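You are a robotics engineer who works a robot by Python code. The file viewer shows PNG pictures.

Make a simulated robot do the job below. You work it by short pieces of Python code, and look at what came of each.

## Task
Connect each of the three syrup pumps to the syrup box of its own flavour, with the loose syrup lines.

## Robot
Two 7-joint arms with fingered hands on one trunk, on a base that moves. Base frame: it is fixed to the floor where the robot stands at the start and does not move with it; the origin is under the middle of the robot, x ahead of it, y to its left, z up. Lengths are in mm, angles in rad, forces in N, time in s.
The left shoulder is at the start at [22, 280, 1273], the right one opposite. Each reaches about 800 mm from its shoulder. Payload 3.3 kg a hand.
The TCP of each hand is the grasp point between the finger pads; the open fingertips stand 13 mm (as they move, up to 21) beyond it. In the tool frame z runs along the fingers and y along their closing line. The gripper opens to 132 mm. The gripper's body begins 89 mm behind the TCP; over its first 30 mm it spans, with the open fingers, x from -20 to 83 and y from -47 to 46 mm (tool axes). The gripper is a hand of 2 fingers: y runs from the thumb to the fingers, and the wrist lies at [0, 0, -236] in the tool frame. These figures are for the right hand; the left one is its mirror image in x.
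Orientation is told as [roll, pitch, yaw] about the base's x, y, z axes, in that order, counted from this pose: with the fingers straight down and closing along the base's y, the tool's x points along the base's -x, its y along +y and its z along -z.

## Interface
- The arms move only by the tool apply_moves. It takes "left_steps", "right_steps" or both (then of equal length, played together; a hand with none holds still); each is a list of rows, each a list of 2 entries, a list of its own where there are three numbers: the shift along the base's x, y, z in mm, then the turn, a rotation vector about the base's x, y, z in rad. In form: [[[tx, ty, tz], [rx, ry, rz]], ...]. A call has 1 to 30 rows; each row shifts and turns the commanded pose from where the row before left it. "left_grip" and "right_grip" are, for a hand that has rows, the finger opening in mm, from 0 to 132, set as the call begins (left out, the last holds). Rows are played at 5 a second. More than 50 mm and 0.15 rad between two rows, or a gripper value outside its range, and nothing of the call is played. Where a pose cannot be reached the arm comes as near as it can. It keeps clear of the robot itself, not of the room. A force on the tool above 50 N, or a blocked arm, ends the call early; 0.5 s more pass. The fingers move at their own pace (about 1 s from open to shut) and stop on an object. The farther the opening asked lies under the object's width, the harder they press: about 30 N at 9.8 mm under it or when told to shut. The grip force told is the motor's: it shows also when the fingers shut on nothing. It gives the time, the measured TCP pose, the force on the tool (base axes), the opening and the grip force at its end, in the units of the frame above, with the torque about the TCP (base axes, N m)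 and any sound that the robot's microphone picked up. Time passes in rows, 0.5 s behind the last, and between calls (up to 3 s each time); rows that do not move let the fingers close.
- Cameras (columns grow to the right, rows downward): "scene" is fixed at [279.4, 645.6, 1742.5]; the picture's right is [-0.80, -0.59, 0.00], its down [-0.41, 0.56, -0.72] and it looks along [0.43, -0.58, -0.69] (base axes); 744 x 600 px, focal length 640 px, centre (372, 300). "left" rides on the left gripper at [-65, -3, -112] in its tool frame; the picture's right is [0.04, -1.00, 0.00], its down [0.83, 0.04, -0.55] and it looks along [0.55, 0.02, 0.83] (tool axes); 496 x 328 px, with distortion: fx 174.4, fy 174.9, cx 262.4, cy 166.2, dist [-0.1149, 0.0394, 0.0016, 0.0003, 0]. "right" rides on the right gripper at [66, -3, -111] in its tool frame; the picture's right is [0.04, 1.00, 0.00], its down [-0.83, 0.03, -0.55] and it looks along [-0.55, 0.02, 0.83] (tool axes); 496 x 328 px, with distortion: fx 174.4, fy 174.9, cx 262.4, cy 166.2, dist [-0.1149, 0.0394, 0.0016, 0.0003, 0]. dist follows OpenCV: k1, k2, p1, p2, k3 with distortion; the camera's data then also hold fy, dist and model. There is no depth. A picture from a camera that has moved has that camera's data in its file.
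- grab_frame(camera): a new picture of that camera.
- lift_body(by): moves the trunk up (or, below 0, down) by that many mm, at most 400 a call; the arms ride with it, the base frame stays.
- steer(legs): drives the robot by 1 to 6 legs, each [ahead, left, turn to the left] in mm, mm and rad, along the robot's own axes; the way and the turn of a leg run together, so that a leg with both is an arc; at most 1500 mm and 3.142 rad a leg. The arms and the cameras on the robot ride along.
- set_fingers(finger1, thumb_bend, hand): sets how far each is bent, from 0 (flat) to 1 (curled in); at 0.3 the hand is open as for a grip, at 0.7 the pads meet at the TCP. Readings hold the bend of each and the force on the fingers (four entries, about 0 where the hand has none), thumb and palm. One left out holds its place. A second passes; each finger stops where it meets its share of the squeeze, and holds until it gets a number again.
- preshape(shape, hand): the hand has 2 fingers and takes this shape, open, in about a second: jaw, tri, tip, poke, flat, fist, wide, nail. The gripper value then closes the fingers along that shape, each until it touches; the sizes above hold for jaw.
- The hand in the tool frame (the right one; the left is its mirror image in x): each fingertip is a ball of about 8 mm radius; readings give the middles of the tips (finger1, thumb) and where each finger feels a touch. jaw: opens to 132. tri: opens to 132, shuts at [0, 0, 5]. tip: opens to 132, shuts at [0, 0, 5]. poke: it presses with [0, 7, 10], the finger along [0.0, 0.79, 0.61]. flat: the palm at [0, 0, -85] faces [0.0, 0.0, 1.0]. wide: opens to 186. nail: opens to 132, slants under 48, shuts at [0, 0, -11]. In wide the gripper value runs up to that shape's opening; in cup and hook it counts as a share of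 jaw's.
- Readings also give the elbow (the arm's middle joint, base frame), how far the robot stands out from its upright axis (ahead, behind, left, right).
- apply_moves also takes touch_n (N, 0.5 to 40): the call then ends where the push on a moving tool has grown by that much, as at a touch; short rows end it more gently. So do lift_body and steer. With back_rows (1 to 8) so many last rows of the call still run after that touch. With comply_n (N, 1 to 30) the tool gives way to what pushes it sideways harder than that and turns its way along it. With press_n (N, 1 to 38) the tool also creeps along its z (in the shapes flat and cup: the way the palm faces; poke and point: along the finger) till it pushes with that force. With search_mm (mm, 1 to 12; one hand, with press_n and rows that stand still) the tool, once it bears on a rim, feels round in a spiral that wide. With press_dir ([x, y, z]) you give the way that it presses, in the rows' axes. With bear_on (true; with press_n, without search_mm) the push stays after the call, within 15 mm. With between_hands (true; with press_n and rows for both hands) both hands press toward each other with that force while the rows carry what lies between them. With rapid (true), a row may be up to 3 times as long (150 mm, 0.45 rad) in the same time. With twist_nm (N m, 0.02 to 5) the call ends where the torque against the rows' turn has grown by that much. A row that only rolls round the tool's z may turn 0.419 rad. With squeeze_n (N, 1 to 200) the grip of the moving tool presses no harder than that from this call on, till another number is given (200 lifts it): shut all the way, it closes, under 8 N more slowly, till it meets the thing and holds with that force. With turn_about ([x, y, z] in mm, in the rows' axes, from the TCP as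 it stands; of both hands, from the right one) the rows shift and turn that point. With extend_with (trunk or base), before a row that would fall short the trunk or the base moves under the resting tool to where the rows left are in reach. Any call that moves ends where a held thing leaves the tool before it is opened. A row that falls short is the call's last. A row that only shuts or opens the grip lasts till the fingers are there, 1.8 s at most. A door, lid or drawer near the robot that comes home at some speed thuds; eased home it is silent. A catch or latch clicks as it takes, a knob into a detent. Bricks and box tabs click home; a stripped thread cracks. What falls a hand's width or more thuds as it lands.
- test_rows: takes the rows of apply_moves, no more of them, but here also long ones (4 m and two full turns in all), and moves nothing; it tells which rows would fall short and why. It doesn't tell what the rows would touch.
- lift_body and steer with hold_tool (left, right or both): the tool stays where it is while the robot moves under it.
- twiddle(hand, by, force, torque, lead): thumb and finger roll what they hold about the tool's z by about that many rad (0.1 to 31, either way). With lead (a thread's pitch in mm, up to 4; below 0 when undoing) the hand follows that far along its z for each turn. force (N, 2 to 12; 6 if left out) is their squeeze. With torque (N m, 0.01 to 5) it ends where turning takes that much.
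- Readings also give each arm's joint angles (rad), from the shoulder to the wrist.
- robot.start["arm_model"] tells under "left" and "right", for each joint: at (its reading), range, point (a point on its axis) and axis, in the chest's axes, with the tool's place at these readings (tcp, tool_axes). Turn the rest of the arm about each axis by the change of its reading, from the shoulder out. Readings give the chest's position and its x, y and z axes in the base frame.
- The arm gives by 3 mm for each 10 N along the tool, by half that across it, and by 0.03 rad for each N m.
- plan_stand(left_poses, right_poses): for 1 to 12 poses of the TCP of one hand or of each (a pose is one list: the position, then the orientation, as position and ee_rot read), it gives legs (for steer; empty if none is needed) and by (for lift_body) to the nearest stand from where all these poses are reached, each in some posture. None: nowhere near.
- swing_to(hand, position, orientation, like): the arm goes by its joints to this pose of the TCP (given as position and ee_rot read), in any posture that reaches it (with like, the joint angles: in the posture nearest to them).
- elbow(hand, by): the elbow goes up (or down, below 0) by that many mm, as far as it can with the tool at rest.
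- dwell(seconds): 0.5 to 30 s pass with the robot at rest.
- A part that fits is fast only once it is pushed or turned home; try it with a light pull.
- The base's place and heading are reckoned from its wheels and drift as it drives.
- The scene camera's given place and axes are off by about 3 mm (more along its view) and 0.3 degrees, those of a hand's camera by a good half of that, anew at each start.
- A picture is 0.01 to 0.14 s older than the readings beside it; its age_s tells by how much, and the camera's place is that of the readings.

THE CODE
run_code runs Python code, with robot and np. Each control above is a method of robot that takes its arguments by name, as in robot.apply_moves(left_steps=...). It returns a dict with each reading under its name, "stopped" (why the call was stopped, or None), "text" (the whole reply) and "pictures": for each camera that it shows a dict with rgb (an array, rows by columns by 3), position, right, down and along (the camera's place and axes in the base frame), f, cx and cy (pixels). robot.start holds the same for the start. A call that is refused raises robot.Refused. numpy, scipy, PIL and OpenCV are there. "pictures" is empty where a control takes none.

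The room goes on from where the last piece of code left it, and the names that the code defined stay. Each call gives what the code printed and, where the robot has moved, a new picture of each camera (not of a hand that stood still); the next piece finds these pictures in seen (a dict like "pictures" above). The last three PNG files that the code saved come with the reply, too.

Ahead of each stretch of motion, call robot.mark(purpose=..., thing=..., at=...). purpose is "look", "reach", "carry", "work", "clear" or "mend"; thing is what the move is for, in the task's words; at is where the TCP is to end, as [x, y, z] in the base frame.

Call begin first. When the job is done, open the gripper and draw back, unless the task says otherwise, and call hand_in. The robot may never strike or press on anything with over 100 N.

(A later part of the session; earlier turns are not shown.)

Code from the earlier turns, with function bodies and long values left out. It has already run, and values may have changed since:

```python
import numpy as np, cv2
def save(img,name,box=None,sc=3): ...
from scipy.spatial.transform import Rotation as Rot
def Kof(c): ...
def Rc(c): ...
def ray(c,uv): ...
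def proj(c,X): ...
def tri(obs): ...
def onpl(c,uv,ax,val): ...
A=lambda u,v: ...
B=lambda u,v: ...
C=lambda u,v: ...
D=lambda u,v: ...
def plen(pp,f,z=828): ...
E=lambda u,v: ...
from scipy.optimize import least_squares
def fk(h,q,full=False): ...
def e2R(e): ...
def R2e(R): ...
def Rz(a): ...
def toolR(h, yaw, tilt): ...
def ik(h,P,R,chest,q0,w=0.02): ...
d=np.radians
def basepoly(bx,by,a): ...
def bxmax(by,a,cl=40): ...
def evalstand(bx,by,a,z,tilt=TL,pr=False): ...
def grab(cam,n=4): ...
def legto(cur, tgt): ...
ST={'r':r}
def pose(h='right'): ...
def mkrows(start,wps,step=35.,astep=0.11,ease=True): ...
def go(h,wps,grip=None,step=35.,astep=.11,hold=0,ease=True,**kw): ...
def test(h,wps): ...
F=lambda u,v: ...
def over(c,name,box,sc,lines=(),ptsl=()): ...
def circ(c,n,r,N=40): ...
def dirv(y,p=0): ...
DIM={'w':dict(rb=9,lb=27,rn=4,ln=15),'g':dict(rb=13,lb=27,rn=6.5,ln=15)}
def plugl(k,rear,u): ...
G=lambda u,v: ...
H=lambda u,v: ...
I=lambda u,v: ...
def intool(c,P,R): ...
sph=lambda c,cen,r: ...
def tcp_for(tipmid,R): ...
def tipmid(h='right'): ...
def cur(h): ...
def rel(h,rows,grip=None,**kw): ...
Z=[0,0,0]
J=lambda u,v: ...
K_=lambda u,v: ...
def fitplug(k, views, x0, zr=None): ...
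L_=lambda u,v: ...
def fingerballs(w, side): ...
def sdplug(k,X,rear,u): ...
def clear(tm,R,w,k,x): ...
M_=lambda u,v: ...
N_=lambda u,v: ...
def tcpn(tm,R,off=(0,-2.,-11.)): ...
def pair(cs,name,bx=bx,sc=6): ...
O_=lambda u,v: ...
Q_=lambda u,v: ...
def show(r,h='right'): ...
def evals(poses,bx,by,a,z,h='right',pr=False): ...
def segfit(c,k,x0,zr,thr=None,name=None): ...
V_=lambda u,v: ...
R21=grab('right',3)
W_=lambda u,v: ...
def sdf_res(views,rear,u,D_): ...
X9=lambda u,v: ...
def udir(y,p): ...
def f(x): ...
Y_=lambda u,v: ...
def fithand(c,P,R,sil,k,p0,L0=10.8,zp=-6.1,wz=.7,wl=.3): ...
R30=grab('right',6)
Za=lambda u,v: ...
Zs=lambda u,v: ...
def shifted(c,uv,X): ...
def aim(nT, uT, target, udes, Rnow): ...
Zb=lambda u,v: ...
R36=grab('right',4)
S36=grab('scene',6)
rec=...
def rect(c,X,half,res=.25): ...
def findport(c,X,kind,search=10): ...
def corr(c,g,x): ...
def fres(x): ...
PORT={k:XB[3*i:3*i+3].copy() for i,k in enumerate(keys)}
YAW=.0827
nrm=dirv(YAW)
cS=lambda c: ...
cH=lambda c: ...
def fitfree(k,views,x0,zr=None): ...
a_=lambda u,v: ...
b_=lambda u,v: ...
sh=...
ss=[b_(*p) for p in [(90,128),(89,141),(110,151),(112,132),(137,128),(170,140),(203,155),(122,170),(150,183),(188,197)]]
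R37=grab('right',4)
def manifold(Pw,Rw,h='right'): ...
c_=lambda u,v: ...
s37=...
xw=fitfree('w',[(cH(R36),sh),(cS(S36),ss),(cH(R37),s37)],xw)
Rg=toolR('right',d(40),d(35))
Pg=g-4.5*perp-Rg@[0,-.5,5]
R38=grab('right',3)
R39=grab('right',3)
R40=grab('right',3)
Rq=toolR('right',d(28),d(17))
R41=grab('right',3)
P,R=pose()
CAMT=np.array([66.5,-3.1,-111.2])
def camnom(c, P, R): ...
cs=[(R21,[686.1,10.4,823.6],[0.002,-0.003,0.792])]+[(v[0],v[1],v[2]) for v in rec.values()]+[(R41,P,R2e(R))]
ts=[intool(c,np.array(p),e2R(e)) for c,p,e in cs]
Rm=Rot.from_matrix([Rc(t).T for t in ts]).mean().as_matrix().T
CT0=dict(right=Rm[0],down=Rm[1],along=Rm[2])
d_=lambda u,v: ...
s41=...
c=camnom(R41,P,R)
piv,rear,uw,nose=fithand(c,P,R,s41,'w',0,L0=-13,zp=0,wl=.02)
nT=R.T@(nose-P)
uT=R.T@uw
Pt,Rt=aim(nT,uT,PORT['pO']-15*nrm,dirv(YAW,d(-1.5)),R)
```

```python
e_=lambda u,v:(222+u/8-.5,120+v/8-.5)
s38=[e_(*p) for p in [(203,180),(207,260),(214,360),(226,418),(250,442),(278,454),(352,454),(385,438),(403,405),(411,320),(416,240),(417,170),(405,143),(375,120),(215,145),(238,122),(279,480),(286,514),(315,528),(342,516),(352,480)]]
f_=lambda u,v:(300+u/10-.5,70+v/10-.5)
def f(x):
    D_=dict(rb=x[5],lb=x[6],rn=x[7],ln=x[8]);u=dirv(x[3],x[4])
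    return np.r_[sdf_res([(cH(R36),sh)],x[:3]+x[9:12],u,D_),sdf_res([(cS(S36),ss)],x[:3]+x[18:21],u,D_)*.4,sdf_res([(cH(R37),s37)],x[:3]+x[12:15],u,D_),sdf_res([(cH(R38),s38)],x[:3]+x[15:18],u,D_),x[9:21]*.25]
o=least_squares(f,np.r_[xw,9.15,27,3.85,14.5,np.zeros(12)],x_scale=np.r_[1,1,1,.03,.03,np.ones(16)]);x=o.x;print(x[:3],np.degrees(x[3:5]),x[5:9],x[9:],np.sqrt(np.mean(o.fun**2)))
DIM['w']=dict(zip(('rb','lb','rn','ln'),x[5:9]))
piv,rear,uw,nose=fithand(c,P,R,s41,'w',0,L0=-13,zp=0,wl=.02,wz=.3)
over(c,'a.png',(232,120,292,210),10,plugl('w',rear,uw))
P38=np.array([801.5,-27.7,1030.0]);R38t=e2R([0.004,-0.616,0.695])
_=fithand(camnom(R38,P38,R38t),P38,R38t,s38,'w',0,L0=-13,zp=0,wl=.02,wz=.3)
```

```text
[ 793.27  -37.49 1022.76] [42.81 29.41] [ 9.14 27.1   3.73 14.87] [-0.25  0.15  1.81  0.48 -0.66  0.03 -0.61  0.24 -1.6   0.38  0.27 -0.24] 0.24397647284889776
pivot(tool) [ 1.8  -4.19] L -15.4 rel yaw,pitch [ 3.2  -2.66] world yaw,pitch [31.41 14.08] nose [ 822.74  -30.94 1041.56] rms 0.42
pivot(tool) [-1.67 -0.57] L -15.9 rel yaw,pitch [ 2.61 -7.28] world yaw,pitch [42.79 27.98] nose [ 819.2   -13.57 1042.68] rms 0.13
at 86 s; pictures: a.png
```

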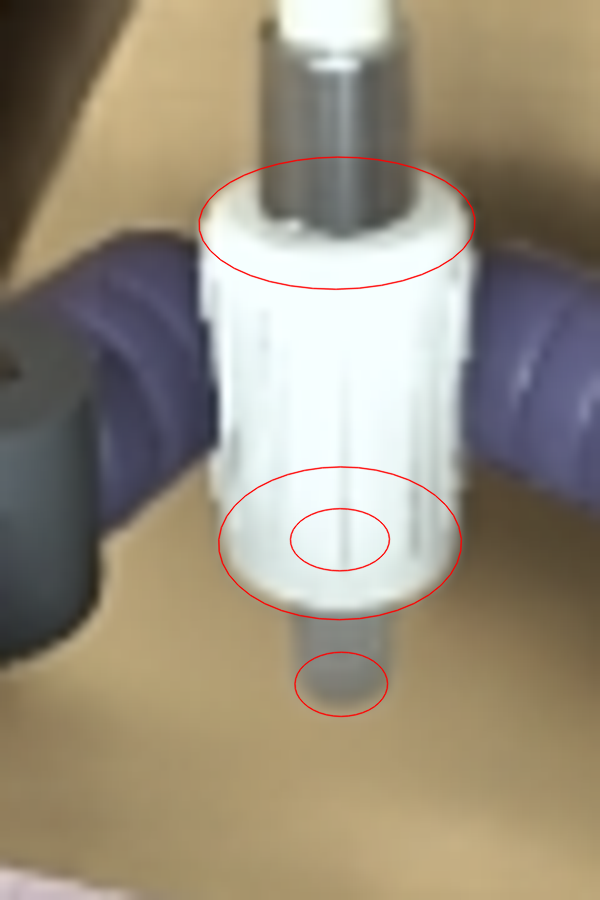

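```python
piv,rear,uw,nose=fithand(c,P,R,s41,'w',0,L0=-15,zp=-1.5,wl=.02,wz=1.)
nT=R.T@(nose-P);uT=R.T@uw
Pt,Rt=aim(nT,uT,PORT['pO']-13*nrm,dirv(YAW,d(-1.5)),R)
Rt2=toolR('right',YAW-d(3.2),-R2e(Rt)[1]);Pt=PORT['pO']-13*nrm-Rt2@nT;Rt=Rt2;print(Pt,np.degrees(R2e(Rt)))
r=go('right',[(np.array([818,-82,1062.]),toolR('right',d(11),d(5))),(Pt,Rt)],step=16,astep=.08)
R42=grab('right',6);S42=grab('scene',6);P,R=pose();c=camnom(R42,P,R)
over(c,'a.png',(232,120,292,220),10,plugl('w',P+R@nT-42*(R@uT),R@uT)+[circ(PORT['pO'],nrm,4.6)]);over(cS(S42),'b.png',(330,175,385,230),16,plugl('w',P+R@nT-42*(R@uT),R@uT))
```

```text
pivot(tool) [ 1.83 -2.15] L -14.2 rel yaw,pitch [ 3.16 -0.76] world yaw,pitch [31.42 15.99] nose [ 824.09  -30.13 1040.81] rms 0.48
[ 843.43  -99.17 1076.69] [0.   0.67 1.54]
t 87.2 stopped: stopped in row 6 (right hand): the held thing left the tool; the commanded pose is now the measured one
  position [814.5, -77.5, 1059.0];  ee_rot [0.001, -0.119, 0.228];  contact_force [0.1, -0.2, -0.3];  wrist_torque [0.01, -0.02, -0.01];  width 0.0;  gripper_force 0.0;  fingertips [[0.3, 9.6, 4.9], [0.0, -6.7, 5.3]];  finger forces [0.0, 0.0, 0.0, 0.0, 0.0, 0.0];  bend [0.69, 0.7];  joint angles [0.445, 2.328, -2.147, 1.569, 0.099, 0.585, 0.871];
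at 87 s; pictures: scene, right, a.png, b.png
```

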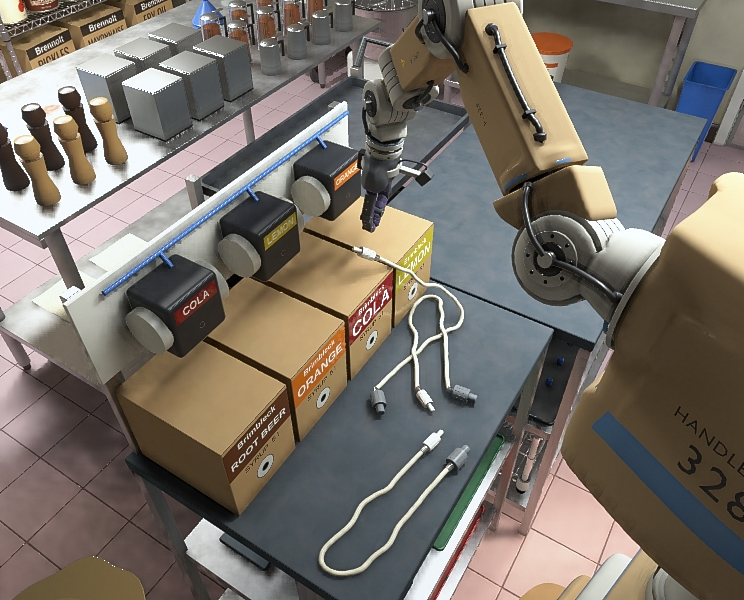

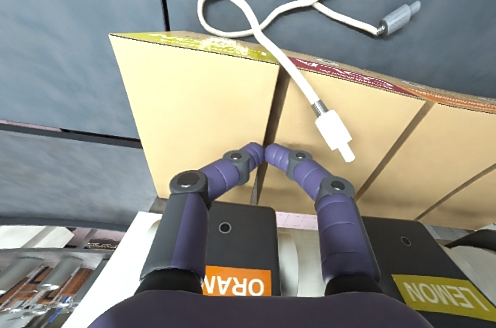

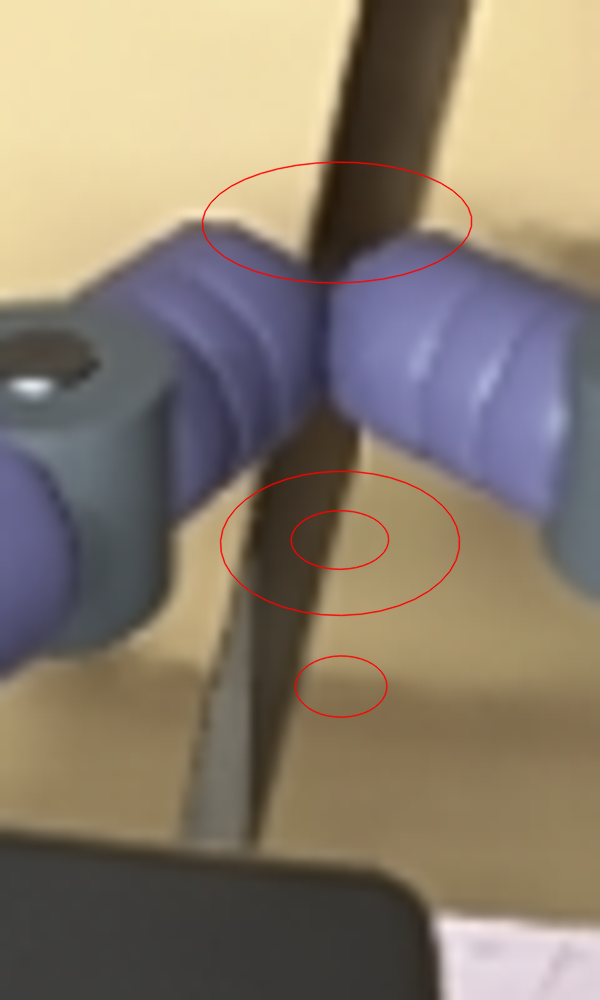

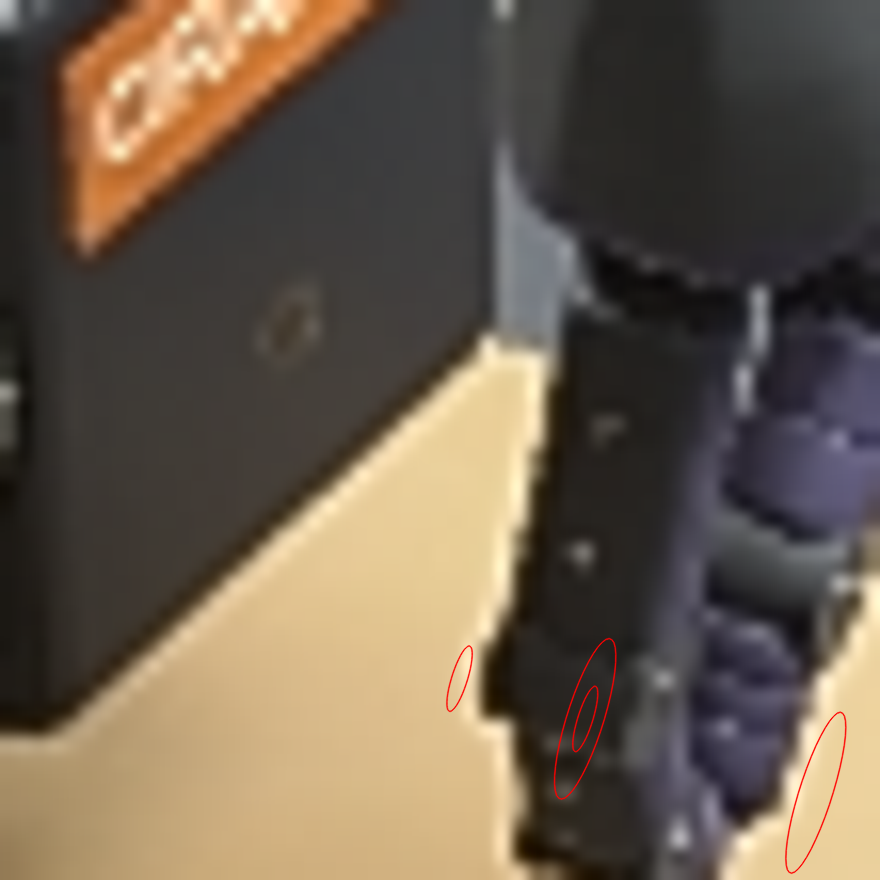

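```python
R42=grab('right',4);S42=grab('scene',6);P,R=pose();c42=camnom(R42,P,R)
save(R42['rgb'],'a.png',(295,90,375,170),10);save(S42['rgb'],'b.png',(345,235,395,275),18)
```

```text
at 87 s; pictures: a.png, b.png
```

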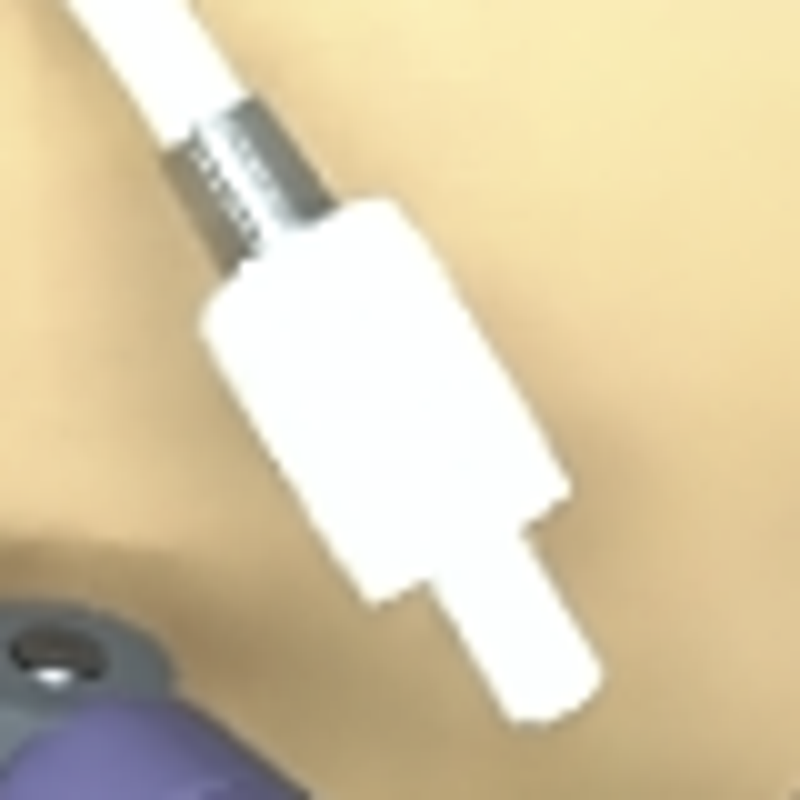

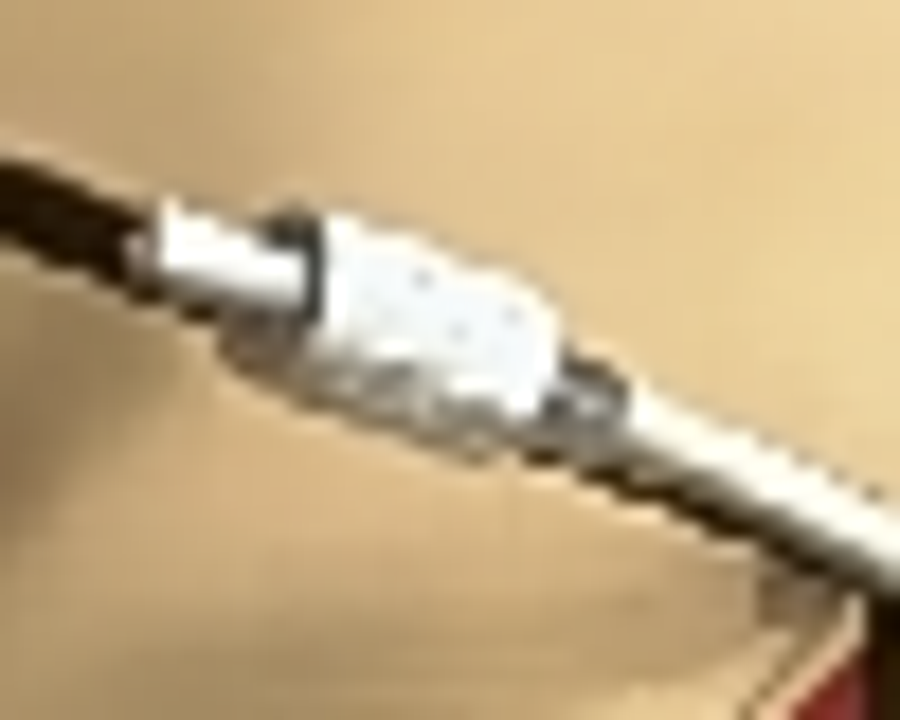

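```python
def zz(box,sc): return lambda u,v:(box[0]+u/sc-.5,box[1]+v/sc-.5)
z1=zz((295,90),10);z2=zz((345,235),18)
h=[z1(*p) for p in [(201,320),(280,465),(372,603),(568,492),(490,350),(405,215),(380,200),(222,287),(465,645),(512,718),(555,717),(601,680),(560,595)]]
s_=[z2(*p) for p in [(130,262),(168,200),(240,222),(200,315),(225,350),(330,405),(470,458),(320,205),(430,240),(535,285)]]
xw=fitfree('w',[(c42,h),(cS(S42),s_)],xw)
uw=dirv(*xw[3:]);perp=np.cross(np.cross(uw,[0,0,1.]),uw);perp/=np.linalg.norm(perp)
Rg=toolR('right',xw[3]-d(2),xw[4]+d(3));tm=xw[:3]-8.3*uw+3.5*perp
Pg=tcpn(tm,Rg,(0,-.5,-11));print(Pg)
up1=(np.array([795,-75,1078.]),toolR('right',d(22),d(14)))
test('right',[up1,(Pg-16*Rg[:,2],Rg),(Pg,Rg)])
```

```text
rear [ 783.17  -34.1  1027.84] yaw,pitch [53.92 35.32] rms 0.6
[ 781.8   -35.53 1017.27]
every row is in reach
right fingertips at the last pose, as now bent (base frame): [[778.0, -28.0, 1012.0], [789.0, -37.0, 1012.0]]
at 87 s; pictures: scene
```

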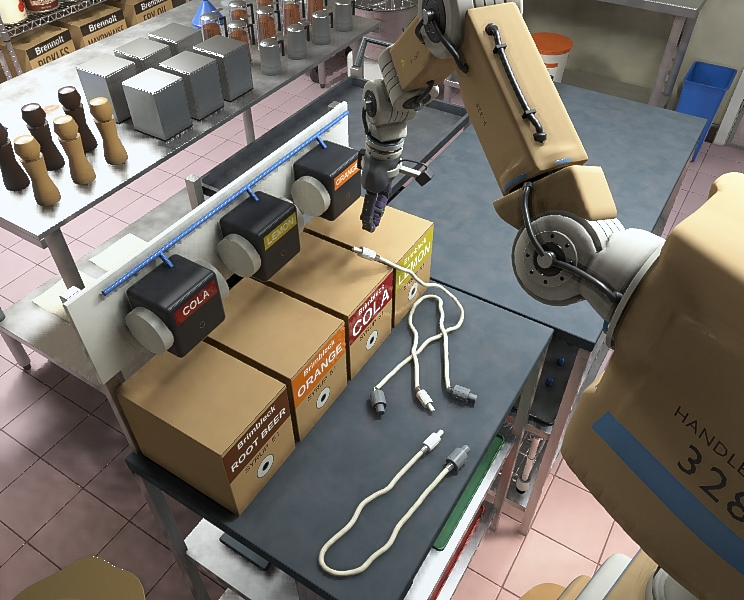

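```python
rear,e1=tri([(c42,z1(292,255)),(cS(S42),z2(535,372))]);nose,e2=tri([(c42,z1(556,700)),(cS(S42),z2(148,240))]);u=(nose-rear)/np.linalg.norm(nose-rear);print(rear,nose,e1,e2,np.linalg.norm(nose-rear),np.degrees([np.arctan2(u[1],u[0]),np.arcsin(u[2])]))
robot.mark(purpose='mend',thing='white plug of the first line: grip its neck again',at=Pg.tolist())
r=go('right',[up1],step=20)
r=robot.preshape(shape='nail',hand='right');ST['r']=r
Rg=toolR('right',d(49),d(35));Pg=tcpn(tm,Rg,(0,-.5,-11))
r=go('right',[(Pg-22*Rg[:,2],Rg)],grip=22,step=16,astep=.1,hold=1)
R43=grab('right',5);P,R=pose();c43=camnom(R43,P,R)
over(c43,'a.png',(222,115,302,215),9,plugl('w',xw[:3],uw))
```

```text
[ 781.47  -35.36 1028.52] [ 803.93   -6.32 1051.67] [0.66 0.66] [0.87 0.87] 43.40001988401196 [52.28 32.24]
t 88.3 stopped: None
  position [795.7, -76.4, 1078.2];  ee_rot [0.006, -0.238, 0.383];  contact_force [0.7, -0.9, 0.4];  wrist_torque [-0.01, -0.03, -0.03];  width 0.0;  gripper_force 22.3;  fingertips [[0.0, 5.8, 4.0], [0.4, -3.8, 4.1]];  finger forces [0.0, 0.0, 0.1, 0.1, 0.0, 0.0];  bend [0.71, 0.7];  joint angles [0.464, 2.459, -2.218, 1.73, 0.218, 0.476, 0.663];
t 91.9 stopped: None
  position [772.3, -47.0, 1034.0];  ee_rot [0.003, -0.613, 0.854];  contact_force [-0.2, -0.5, 1.1];  wrist_torque [0.04, 0.01, 0.0];  width 21.2;  gripper_force 0.0;  fingertips [[0.2, 16.0, -11.5], [-0.3, -19.8, -11.9]];  finger forces [0.1, 0.0, 0.1, 0.0, 0.0, 0.1];  bend [0.71, 0.52];  joint angles [0.916, 2.545, -2.56, 1.728, 0.508, 0.457, 0.014];
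at 92 s; pictures: scene, right, a.png
```

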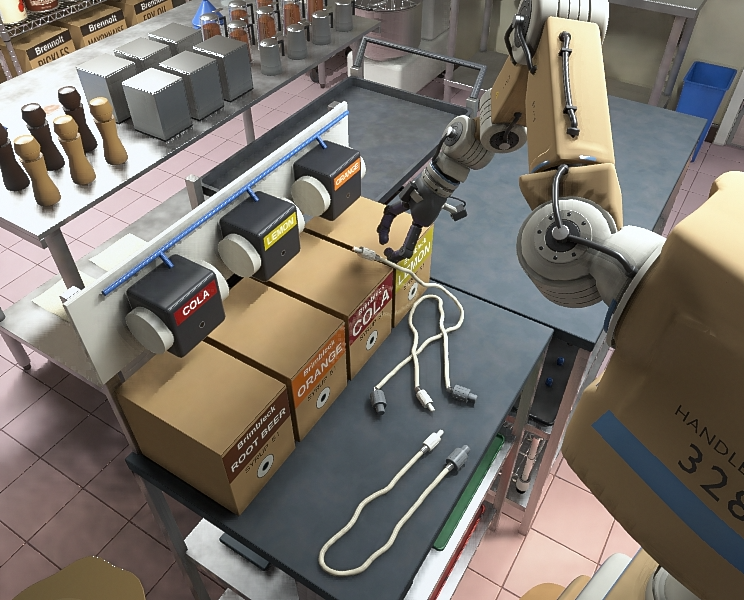

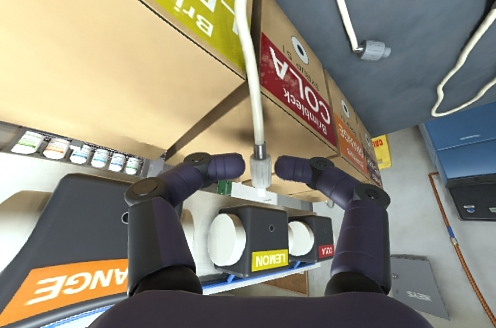

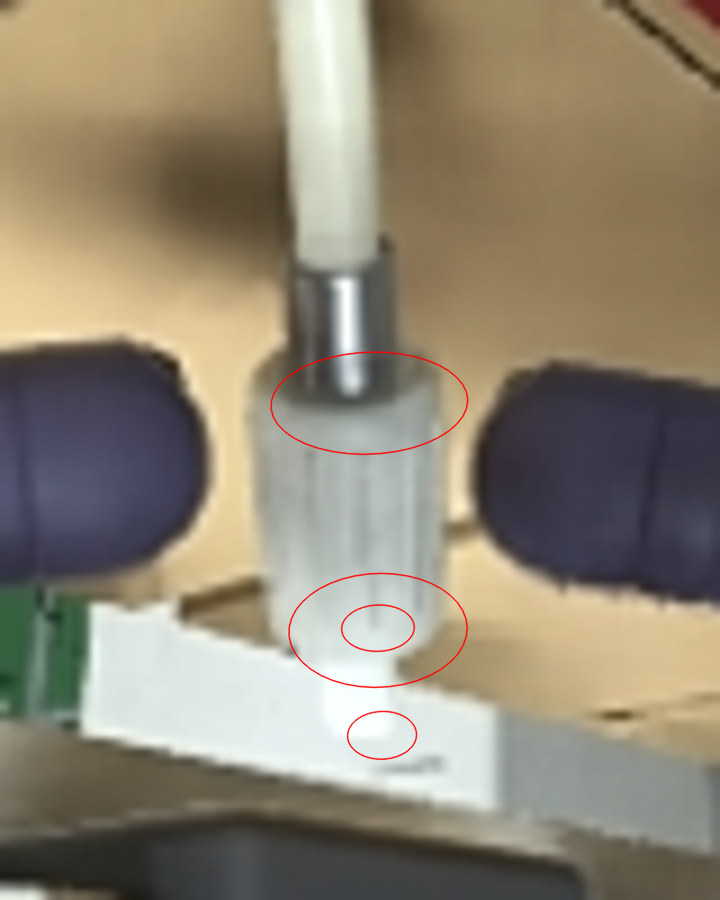

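```python
z3=zz((222,115),9)
s43=[z3(*p) for p in [(249,400),(255,490),(266,600),(280,640),(315,662),(405,658),(432,635),(445,570),(445,470),(439,385),(425,360),(265,365),(327,700),(358,738),(392,700)]]
def fitmulti(k,views,x0,zr=None,wo=.3):
    # the last view is the reference; the others may be off by a little
    n=len(views)-1
    def f(x):
        u=dirv(x[3],x[4]);o=x[5:].reshape(n,3)
        res=[sdf_res([v],x[:3]+o[i],u,DIM[k])*(.4 if v[0]['f']>300 else .7) for i,v in enumerate(views[:-1])]+[sdf_res([views[-1]],x[:3],u,DIM[k]),x[5:]*wo]
        if zr is not None: res.append([x[2]+13*u[2]-zr,x[4]*3])
        return np.concatenate(res)
    o=least_squares(f,np.r_[x0[:5],np.zeros(3*n)],x_scale=np.r_[1,1,1,.03,.03,np.ones(3*n)]);x=o.x
    print('rear',x[:3],'yaw,pitch',np.degrees(x[3:5]),'offs',x[5:],'rms',np.sqrt(np.mean(o.fun**2)).round(2));return x[:5]
xw=fitmulti('w',[(c42,h),(cS(S42),s_),(c43,s43)],xw)
uw=dirv(*xw[3:]);perp=np.cross(np.cross(uw,[0,0,1.]),uw);perp/=np.linalg.norm(perp)
tm=xw[:3]-8.*uw+3.5*perp;Pg=tcpn(tm,Rg,(0,-.8,-11.3));print(Pg)
r=go('right',[(Pg,Rg)],step=7,hold=1)
R44=grab('right',3);P,R=pose();c44=camnom(R44,P,R);print(tipmid()-tm)
over(c44,'a.png',(222,125,302,225),9,plugl('w',xw[:3],uw))
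```

```text
rear [ 784.33  -36.22 1026.75] yaw,pitch [54.02 34.87] offs [-1.84  1.28  1.84  0.8   0.75 -0.08] rms 0.24
[ 782.95  -37.73 1015.8 ]
t 93.3 stopped: None
  position [783.5, -38.8, 1015.5];  ee_rot [-0.007, -0.61, 0.86];  contact_force [-0.2, 0.5, -0.2];  wrist_torque [0.0, 0.03, 0.06];  width 22.5;  gripper_force 0.1;  fingertips [[-0.9, 18.4, -10.9], [-0.6, -20.1, -11.0]];  finger forces [0.0, 0.0, 0.0, 0.1, 0.0, 0.1];  bend [0.69, 0.52];  joint angles [0.963, 2.498, -2.564, 1.702, 0.487, 0.414, 0.014];
[ 1.09 -0.45 -0.14]
at 93 s; pictures: scene, right, a.png
```

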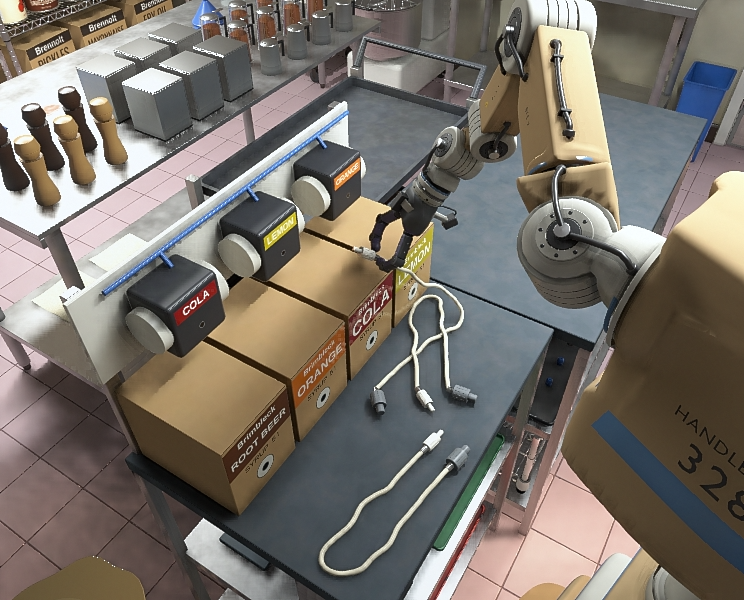

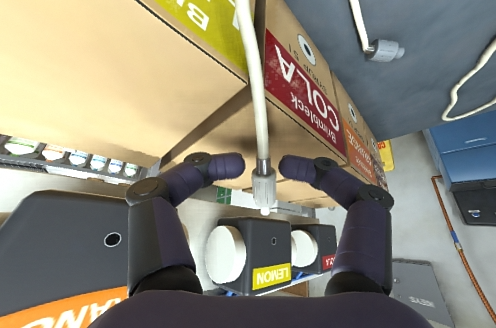

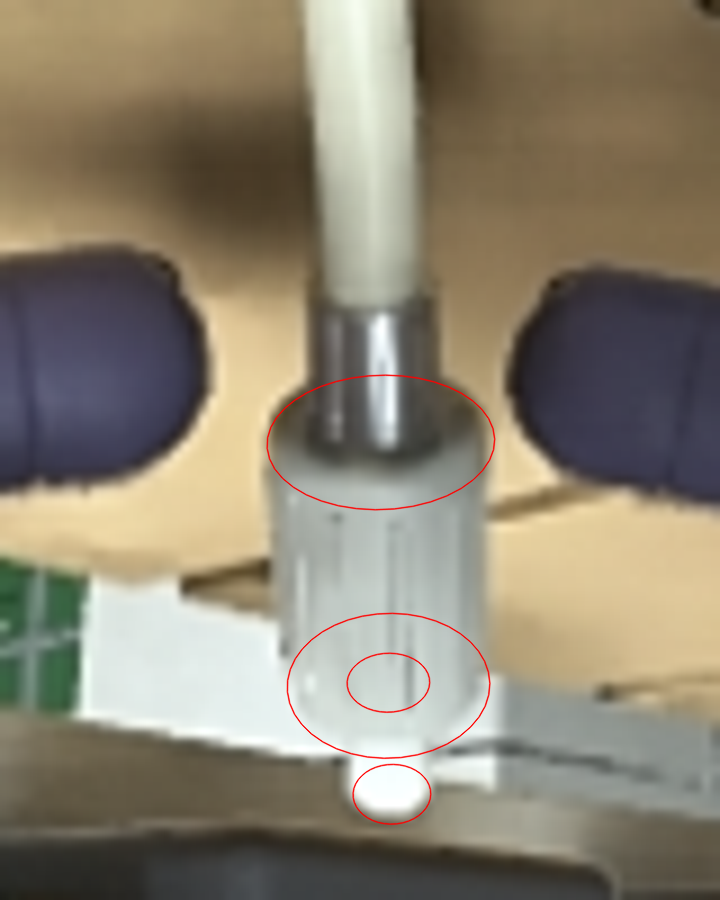

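```python
r=rel('right',[(Z,Z)]*4,grip=0,squeeze_n=12)
R45=grab('right',3)
r=rel('right',[(Z,Z)]*1,grip=0,squeeze_n=18)
R46=grab('right',3)
pair([R21,R45,R46],'a.png',(232,135,292,235),7)
```

```text
t 95.3 stopped: None
  position [783.3, -38.8, 1015.6];  ee_rot [-0.007, -0.61, 0.86];  contact_force [-0.3, -0.8, 0.3];  wrist_torque [0.01, 0.01, 0.03];  width 3.3;  gripper_force 12.0;  fingertips [[-0.2, 9.3, -10.6], [-0.2, -12.0, -10.5]];  touch [[-4.9, 4.6, -2.5], [-3.7, -5.3, -3.3]];  finger forces [10.6, 0.0, 0.0, 0.1, 10.5, 0.0];  bend [0.74, 0.59];  joint angles [0.963, 2.498, -2.562, 1.702, 0.487, 0.414, 0.012];
t 95.8 stopped: None
  position [783.3, -38.8, 1015.6];  ee_rot [-0.007, -0.61, 0.86];  contact_force [0.6, -0.1, -0.1];  wrist_torque [0.03, 0.02, 0.0];  width 2.9;  gripper_force 17.6;  fingertips [[-0.2, 9.3, -10.6], [-0.2, -12.0, -10.5]];  touch [[-4.4, 5.0, -4.1], [-3.8, -6.4, -2.8]];  finger forces [15.1, 0.1, 0.0, 0.1, 15.1, 0.1];  bend [0.74, 0.58];  joint angles [0.963, 2.498, -2.562, 1.702, 0.487, 0.414, 0.012];
at 96 s; pictures: scene, right, a.png
```

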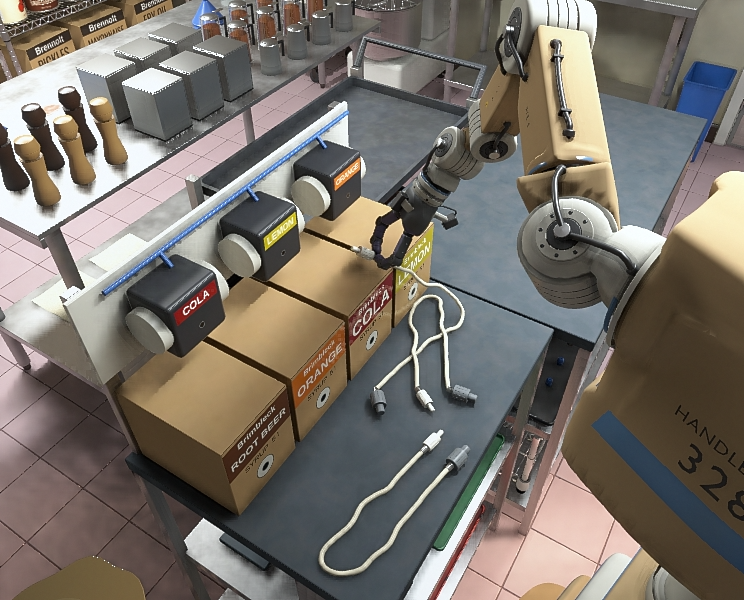

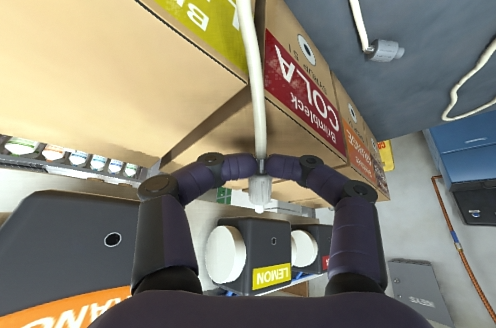

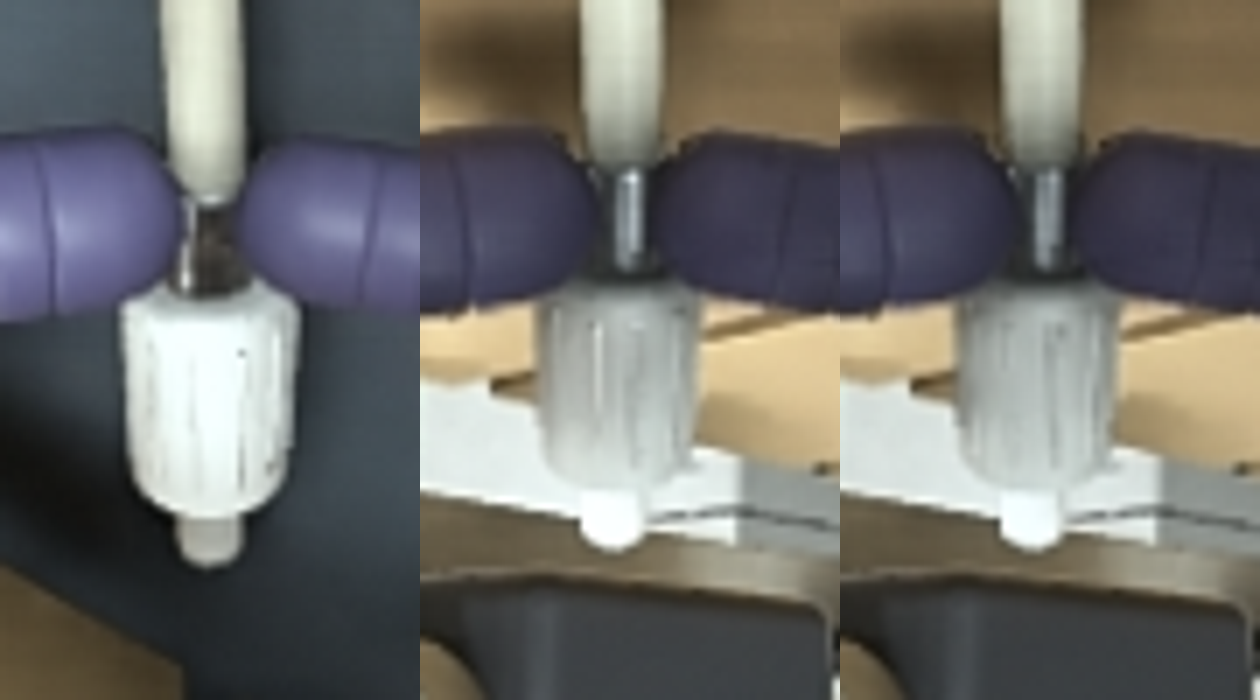

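```python
robot.mark(purpose='carry',thing='white plug of the first line to the orange pump',at=[848,-97,1074])
Rt=toolR('right',YAW+d(2),d(-10));Pt=PORT['pO']-68*nrm+[0,0,-12]
r=go('right',[(np.array([795,-62,1020.]),toolR('right',d(28),d(10))),(np.array([808,-92,1040.]),toolR('right',d(12),d(-5))),(Pt,Rt)],step=16,astep=.1)
R47=grab('right',5);S47=grab('scene',5);P,R=pose();c47=camnom(R47,P,R)
over(c47,'a.png',(232,150,292,260),10,[circ(PORT['pO'],nrm,5.2)]);save(S47['rgb'],'b.png',(320,150,480,350),5)
```

```text
t 99.4 stopped: None
  position [815.4, -97.8, 1066.5];  ee_rot [-0.001, 0.179, 0.12];  contact_force [0.1, -0.6, -0.8];  wrist_torque [0.03, -0.03, -0.01];  width 1.4;  gripper_force 17.4;  fingertips [[-0.2, 9.3, -10.6], [-0.5, -11.2, -10.1]];  touch [[-5.1, 3.9, -2.7], [-4.8, -7.1, -3.0]];  finger forces [15.7, 0.0, 0.1, 0.1, 16.9, 0.0];  bend [0.74, 0.59];  joint angles [0.478, 2.136, -2.142, 1.157, -0.143, 1.056, 0.887];
at 99 s; pictures: scene, right, a.png, b.png
```

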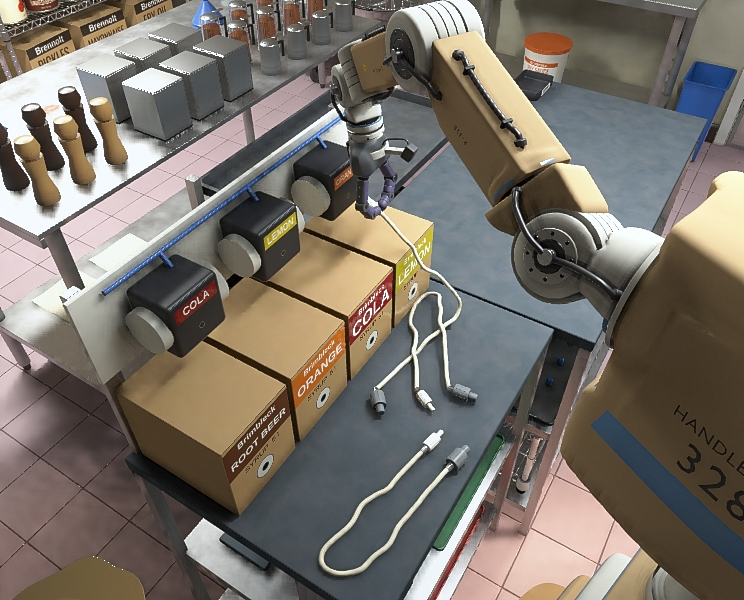

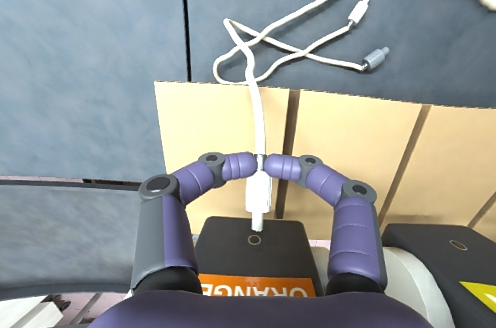

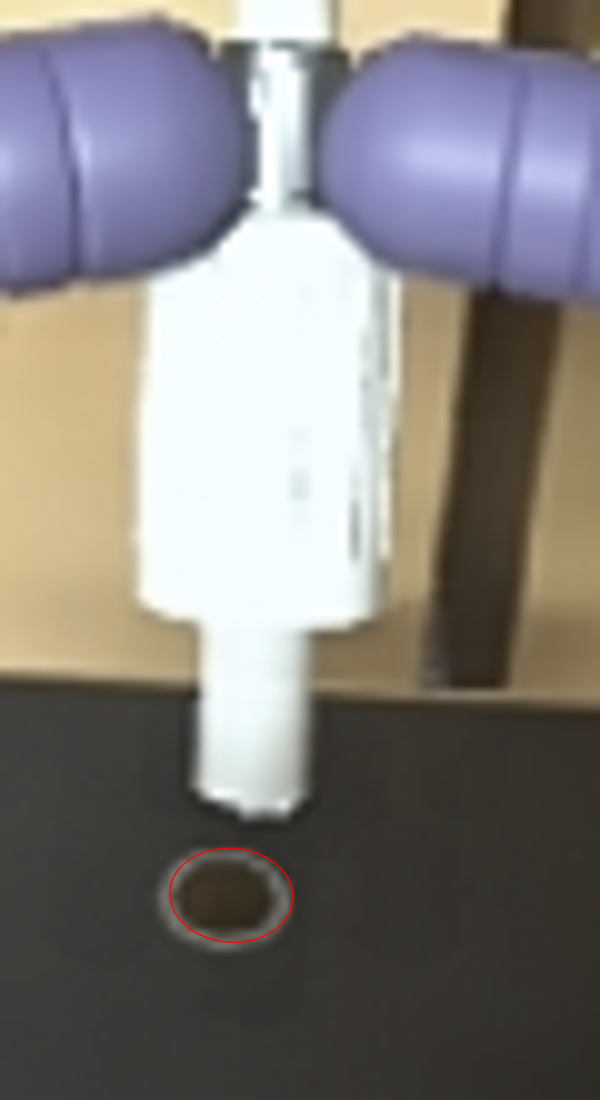

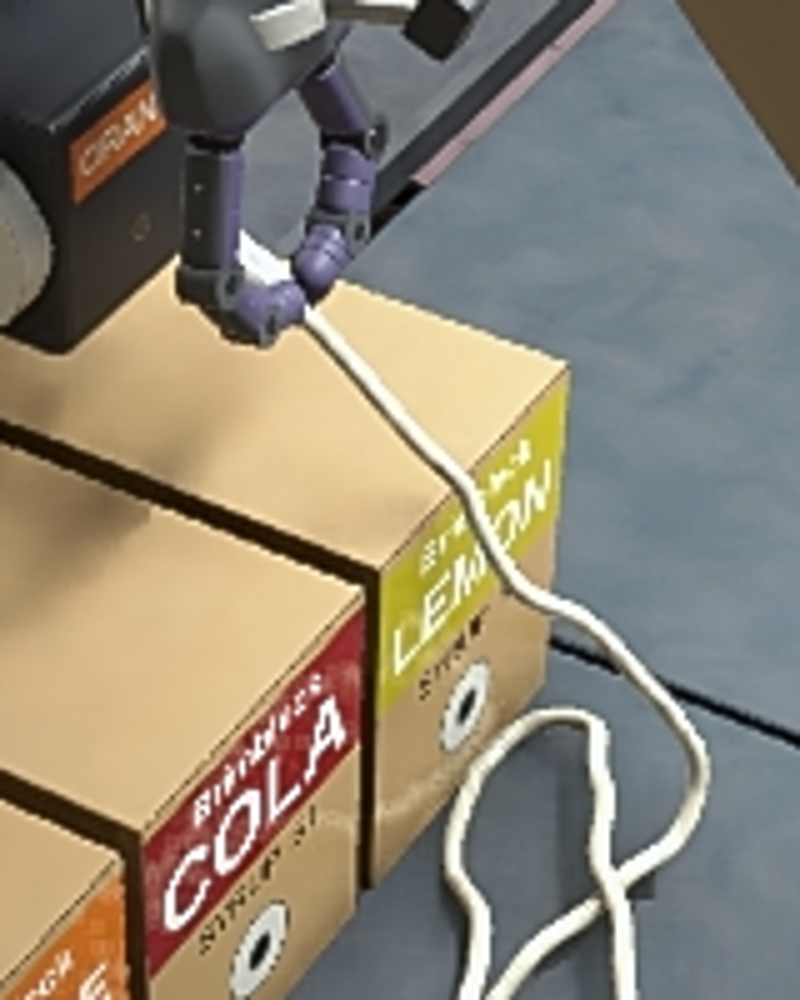

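```python
z4=zz((232,150),10)
s47=[z4(*p) for p in [(148,300),(141,450),(137,570),(146,607),(190,624),(320,631),(368,623),(386,590),(395,450),(402,300),(199,660),(195,770),(210,802),(255,817),(295,808),(309,780),(310,660),(280,211)]]
def fith(c,P,R,sil,k,p0,pv=(-3,-3.2),L0=7,wz=.7,wl=.1):
    Ct=intool(c,P,R);D_=DIM[k]
    def f(x):
        u=udir(x[2],x[3]);return np.r_[sdf_res([(Ct,sil)],np.array([pv[0],x[0],x[1]])+x[4]*u,u,D_),(x[1]-pv[1])*wz,(x[4]-L0)*wl]
    o=least_squares(f,[-.5,pv[1],0,p0,L0],x_scale=[1,1,.03,.03,1]);x=o.x;u=udir(x[2],x[3])
    piv=P+R@np.array([pv[0],x[0],x[1]]);uw=R@u;rear=piv+x[4]*uw;nose=rear+(D_['lb']+D_['ln'])*uw
    print('pivot y,z',x[:2],'L',x[4].round(1),'rel yaw,pitch',np.degrees(x[2:4]),'world',np.degrees([np.arctan2(uw[1],uw[0]),np.arcsin(uw[2])]),'piv',piv,'nose',nose,'rms',np.sqrt(np.mean(o.fun**2)).round(2))
    return piv,rear,uw,nose
for zp in (-2,-3.2,-4.5): piv,rear,uw,nose=fith(c47,P,R,s47,'w',.6,pv=(-4,zp))
piv,rear,uw,nose=fith(c47,P,R,s47,'w',.6,pv=(-4,-3.2))
over(c47,'a.png',(232,150,292,260),10,plugl('w',rear,uw));over(cS(S47),'b.png',(335,175,395,230),15,plugl('w',rear,uw))
print('pump lower edge',onpl(c47,z4(300,692),0,884.5),onpl(camnom(R30,np.array([823.3,-96.3,1033.4]),e2R([-0.001,0,0.086])),Za(300,695),0,884.5))
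```

```text
pivot y,z [-2.08 -2.22] L 6.4 rel yaw,pitch [-1.35 38.99] world [ 5.72 28.73] piv [ 819.95  -99.34 1067.98] nose [ 862.12  -95.11 1091.21] rms 0.4
pivot y,z [-2.06 -3.89] L 5.6 rel yaw,pitch [-1.44 33.7 ] world [ 5.61 23.44] piv [ 820.24  -99.28 1069.62] nose [ 863.69  -95.02 1088.55] rms 0.4
pivot y,z [-2.08 -5.03] L 4.8 rel yaw,pitch [-1.42 33.17] world [ 5.62 22.92] piv [ 820.45  -99.28 1070.74] nose [ 863.32  -95.06 1088.95] rms 0.34
pivot y,z [-2.06 -3.89] L 5.6 rel yaw,pitch [-1.44 33.7 ] world [ 5.61 23.44] piv [ 820.24  -99.28 1069.62] nose [ 863.69  -95.02 1088.55] rms 0.4
pump lower edge [ 884.5   -87.89 1050.96] [ 884.5   -89.77 1049.88]
at 99 s; pictures: a.png, b.png
```

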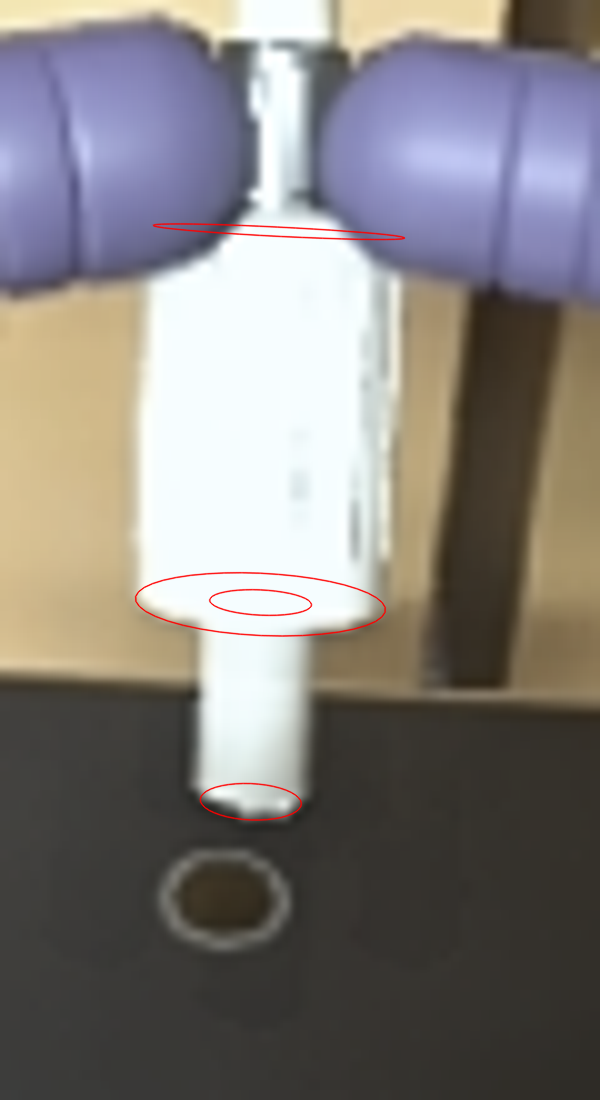

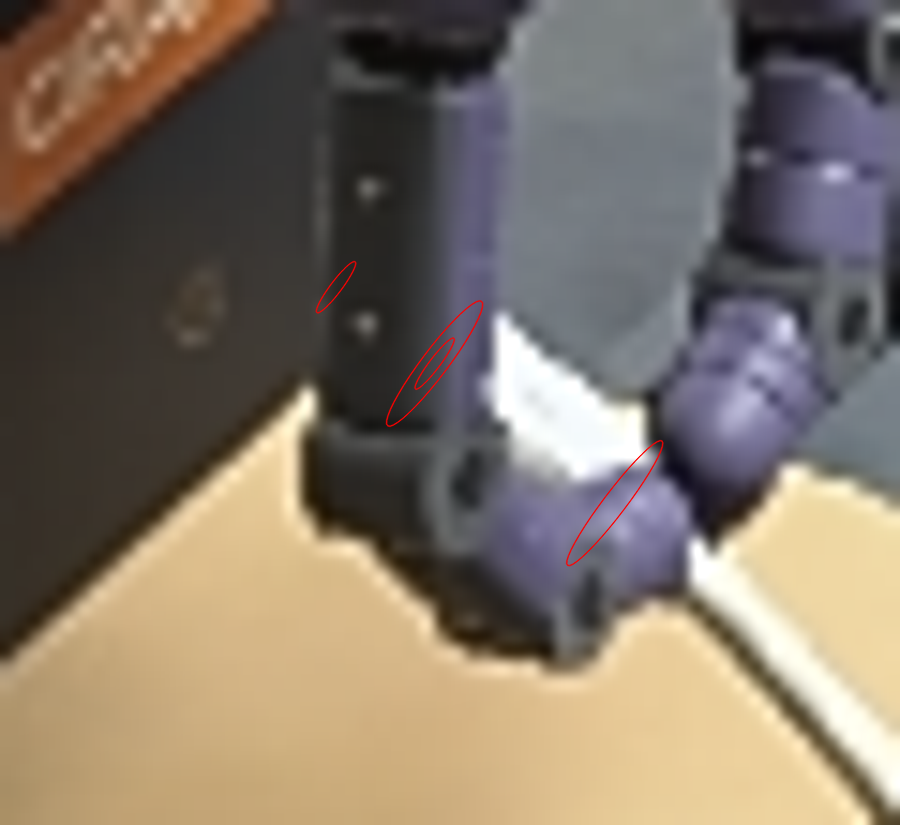

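```python
pv=z4(225,898);prt=onpl(c47,pv,0,884.1);print(prt-PORT['pO'])
nose_e=nose+[-.5,0,.8]
Pt=P+(prt-5*nrm+[0,0,-.3]-nose_e)
r=go('right',[(Pt,R)],step=6,touch_n=3)
R48=grab('right',6);P,R=pose();c48=camnom(R48,P,R)
save(R48['rgb'],'a.png',(237,210,277,250),24)
```

```text
[ 0.04 -0.49  0.54]
t 100.8 stopped: None
  position [831.4, -97.9, 1054.9];  ee_rot [-0.001, 0.178, 0.112];  contact_force [0.3, -0.2, -0.5];  wrist_torque [-0.01, -0.01, 0.03];  width 0.8;  gripper_force 17.8;  fingertips [[-0.2, 9.3, -10.6], [-0.5, -11.2, -10.1]];  touch [[-4.4, 3.4, -3.4], [-6.1, -6.5, -2.9]];  finger forces [15.6, 0.0, 0.0, 0.1, 16.7, 0.0];  bend [0.74, 0.59];  joint angles [0.548, 2.061, -2.196, 1.028, -0.154, 1.107, 0.899];
at 101 s; pictures: scene, right, a.png
```

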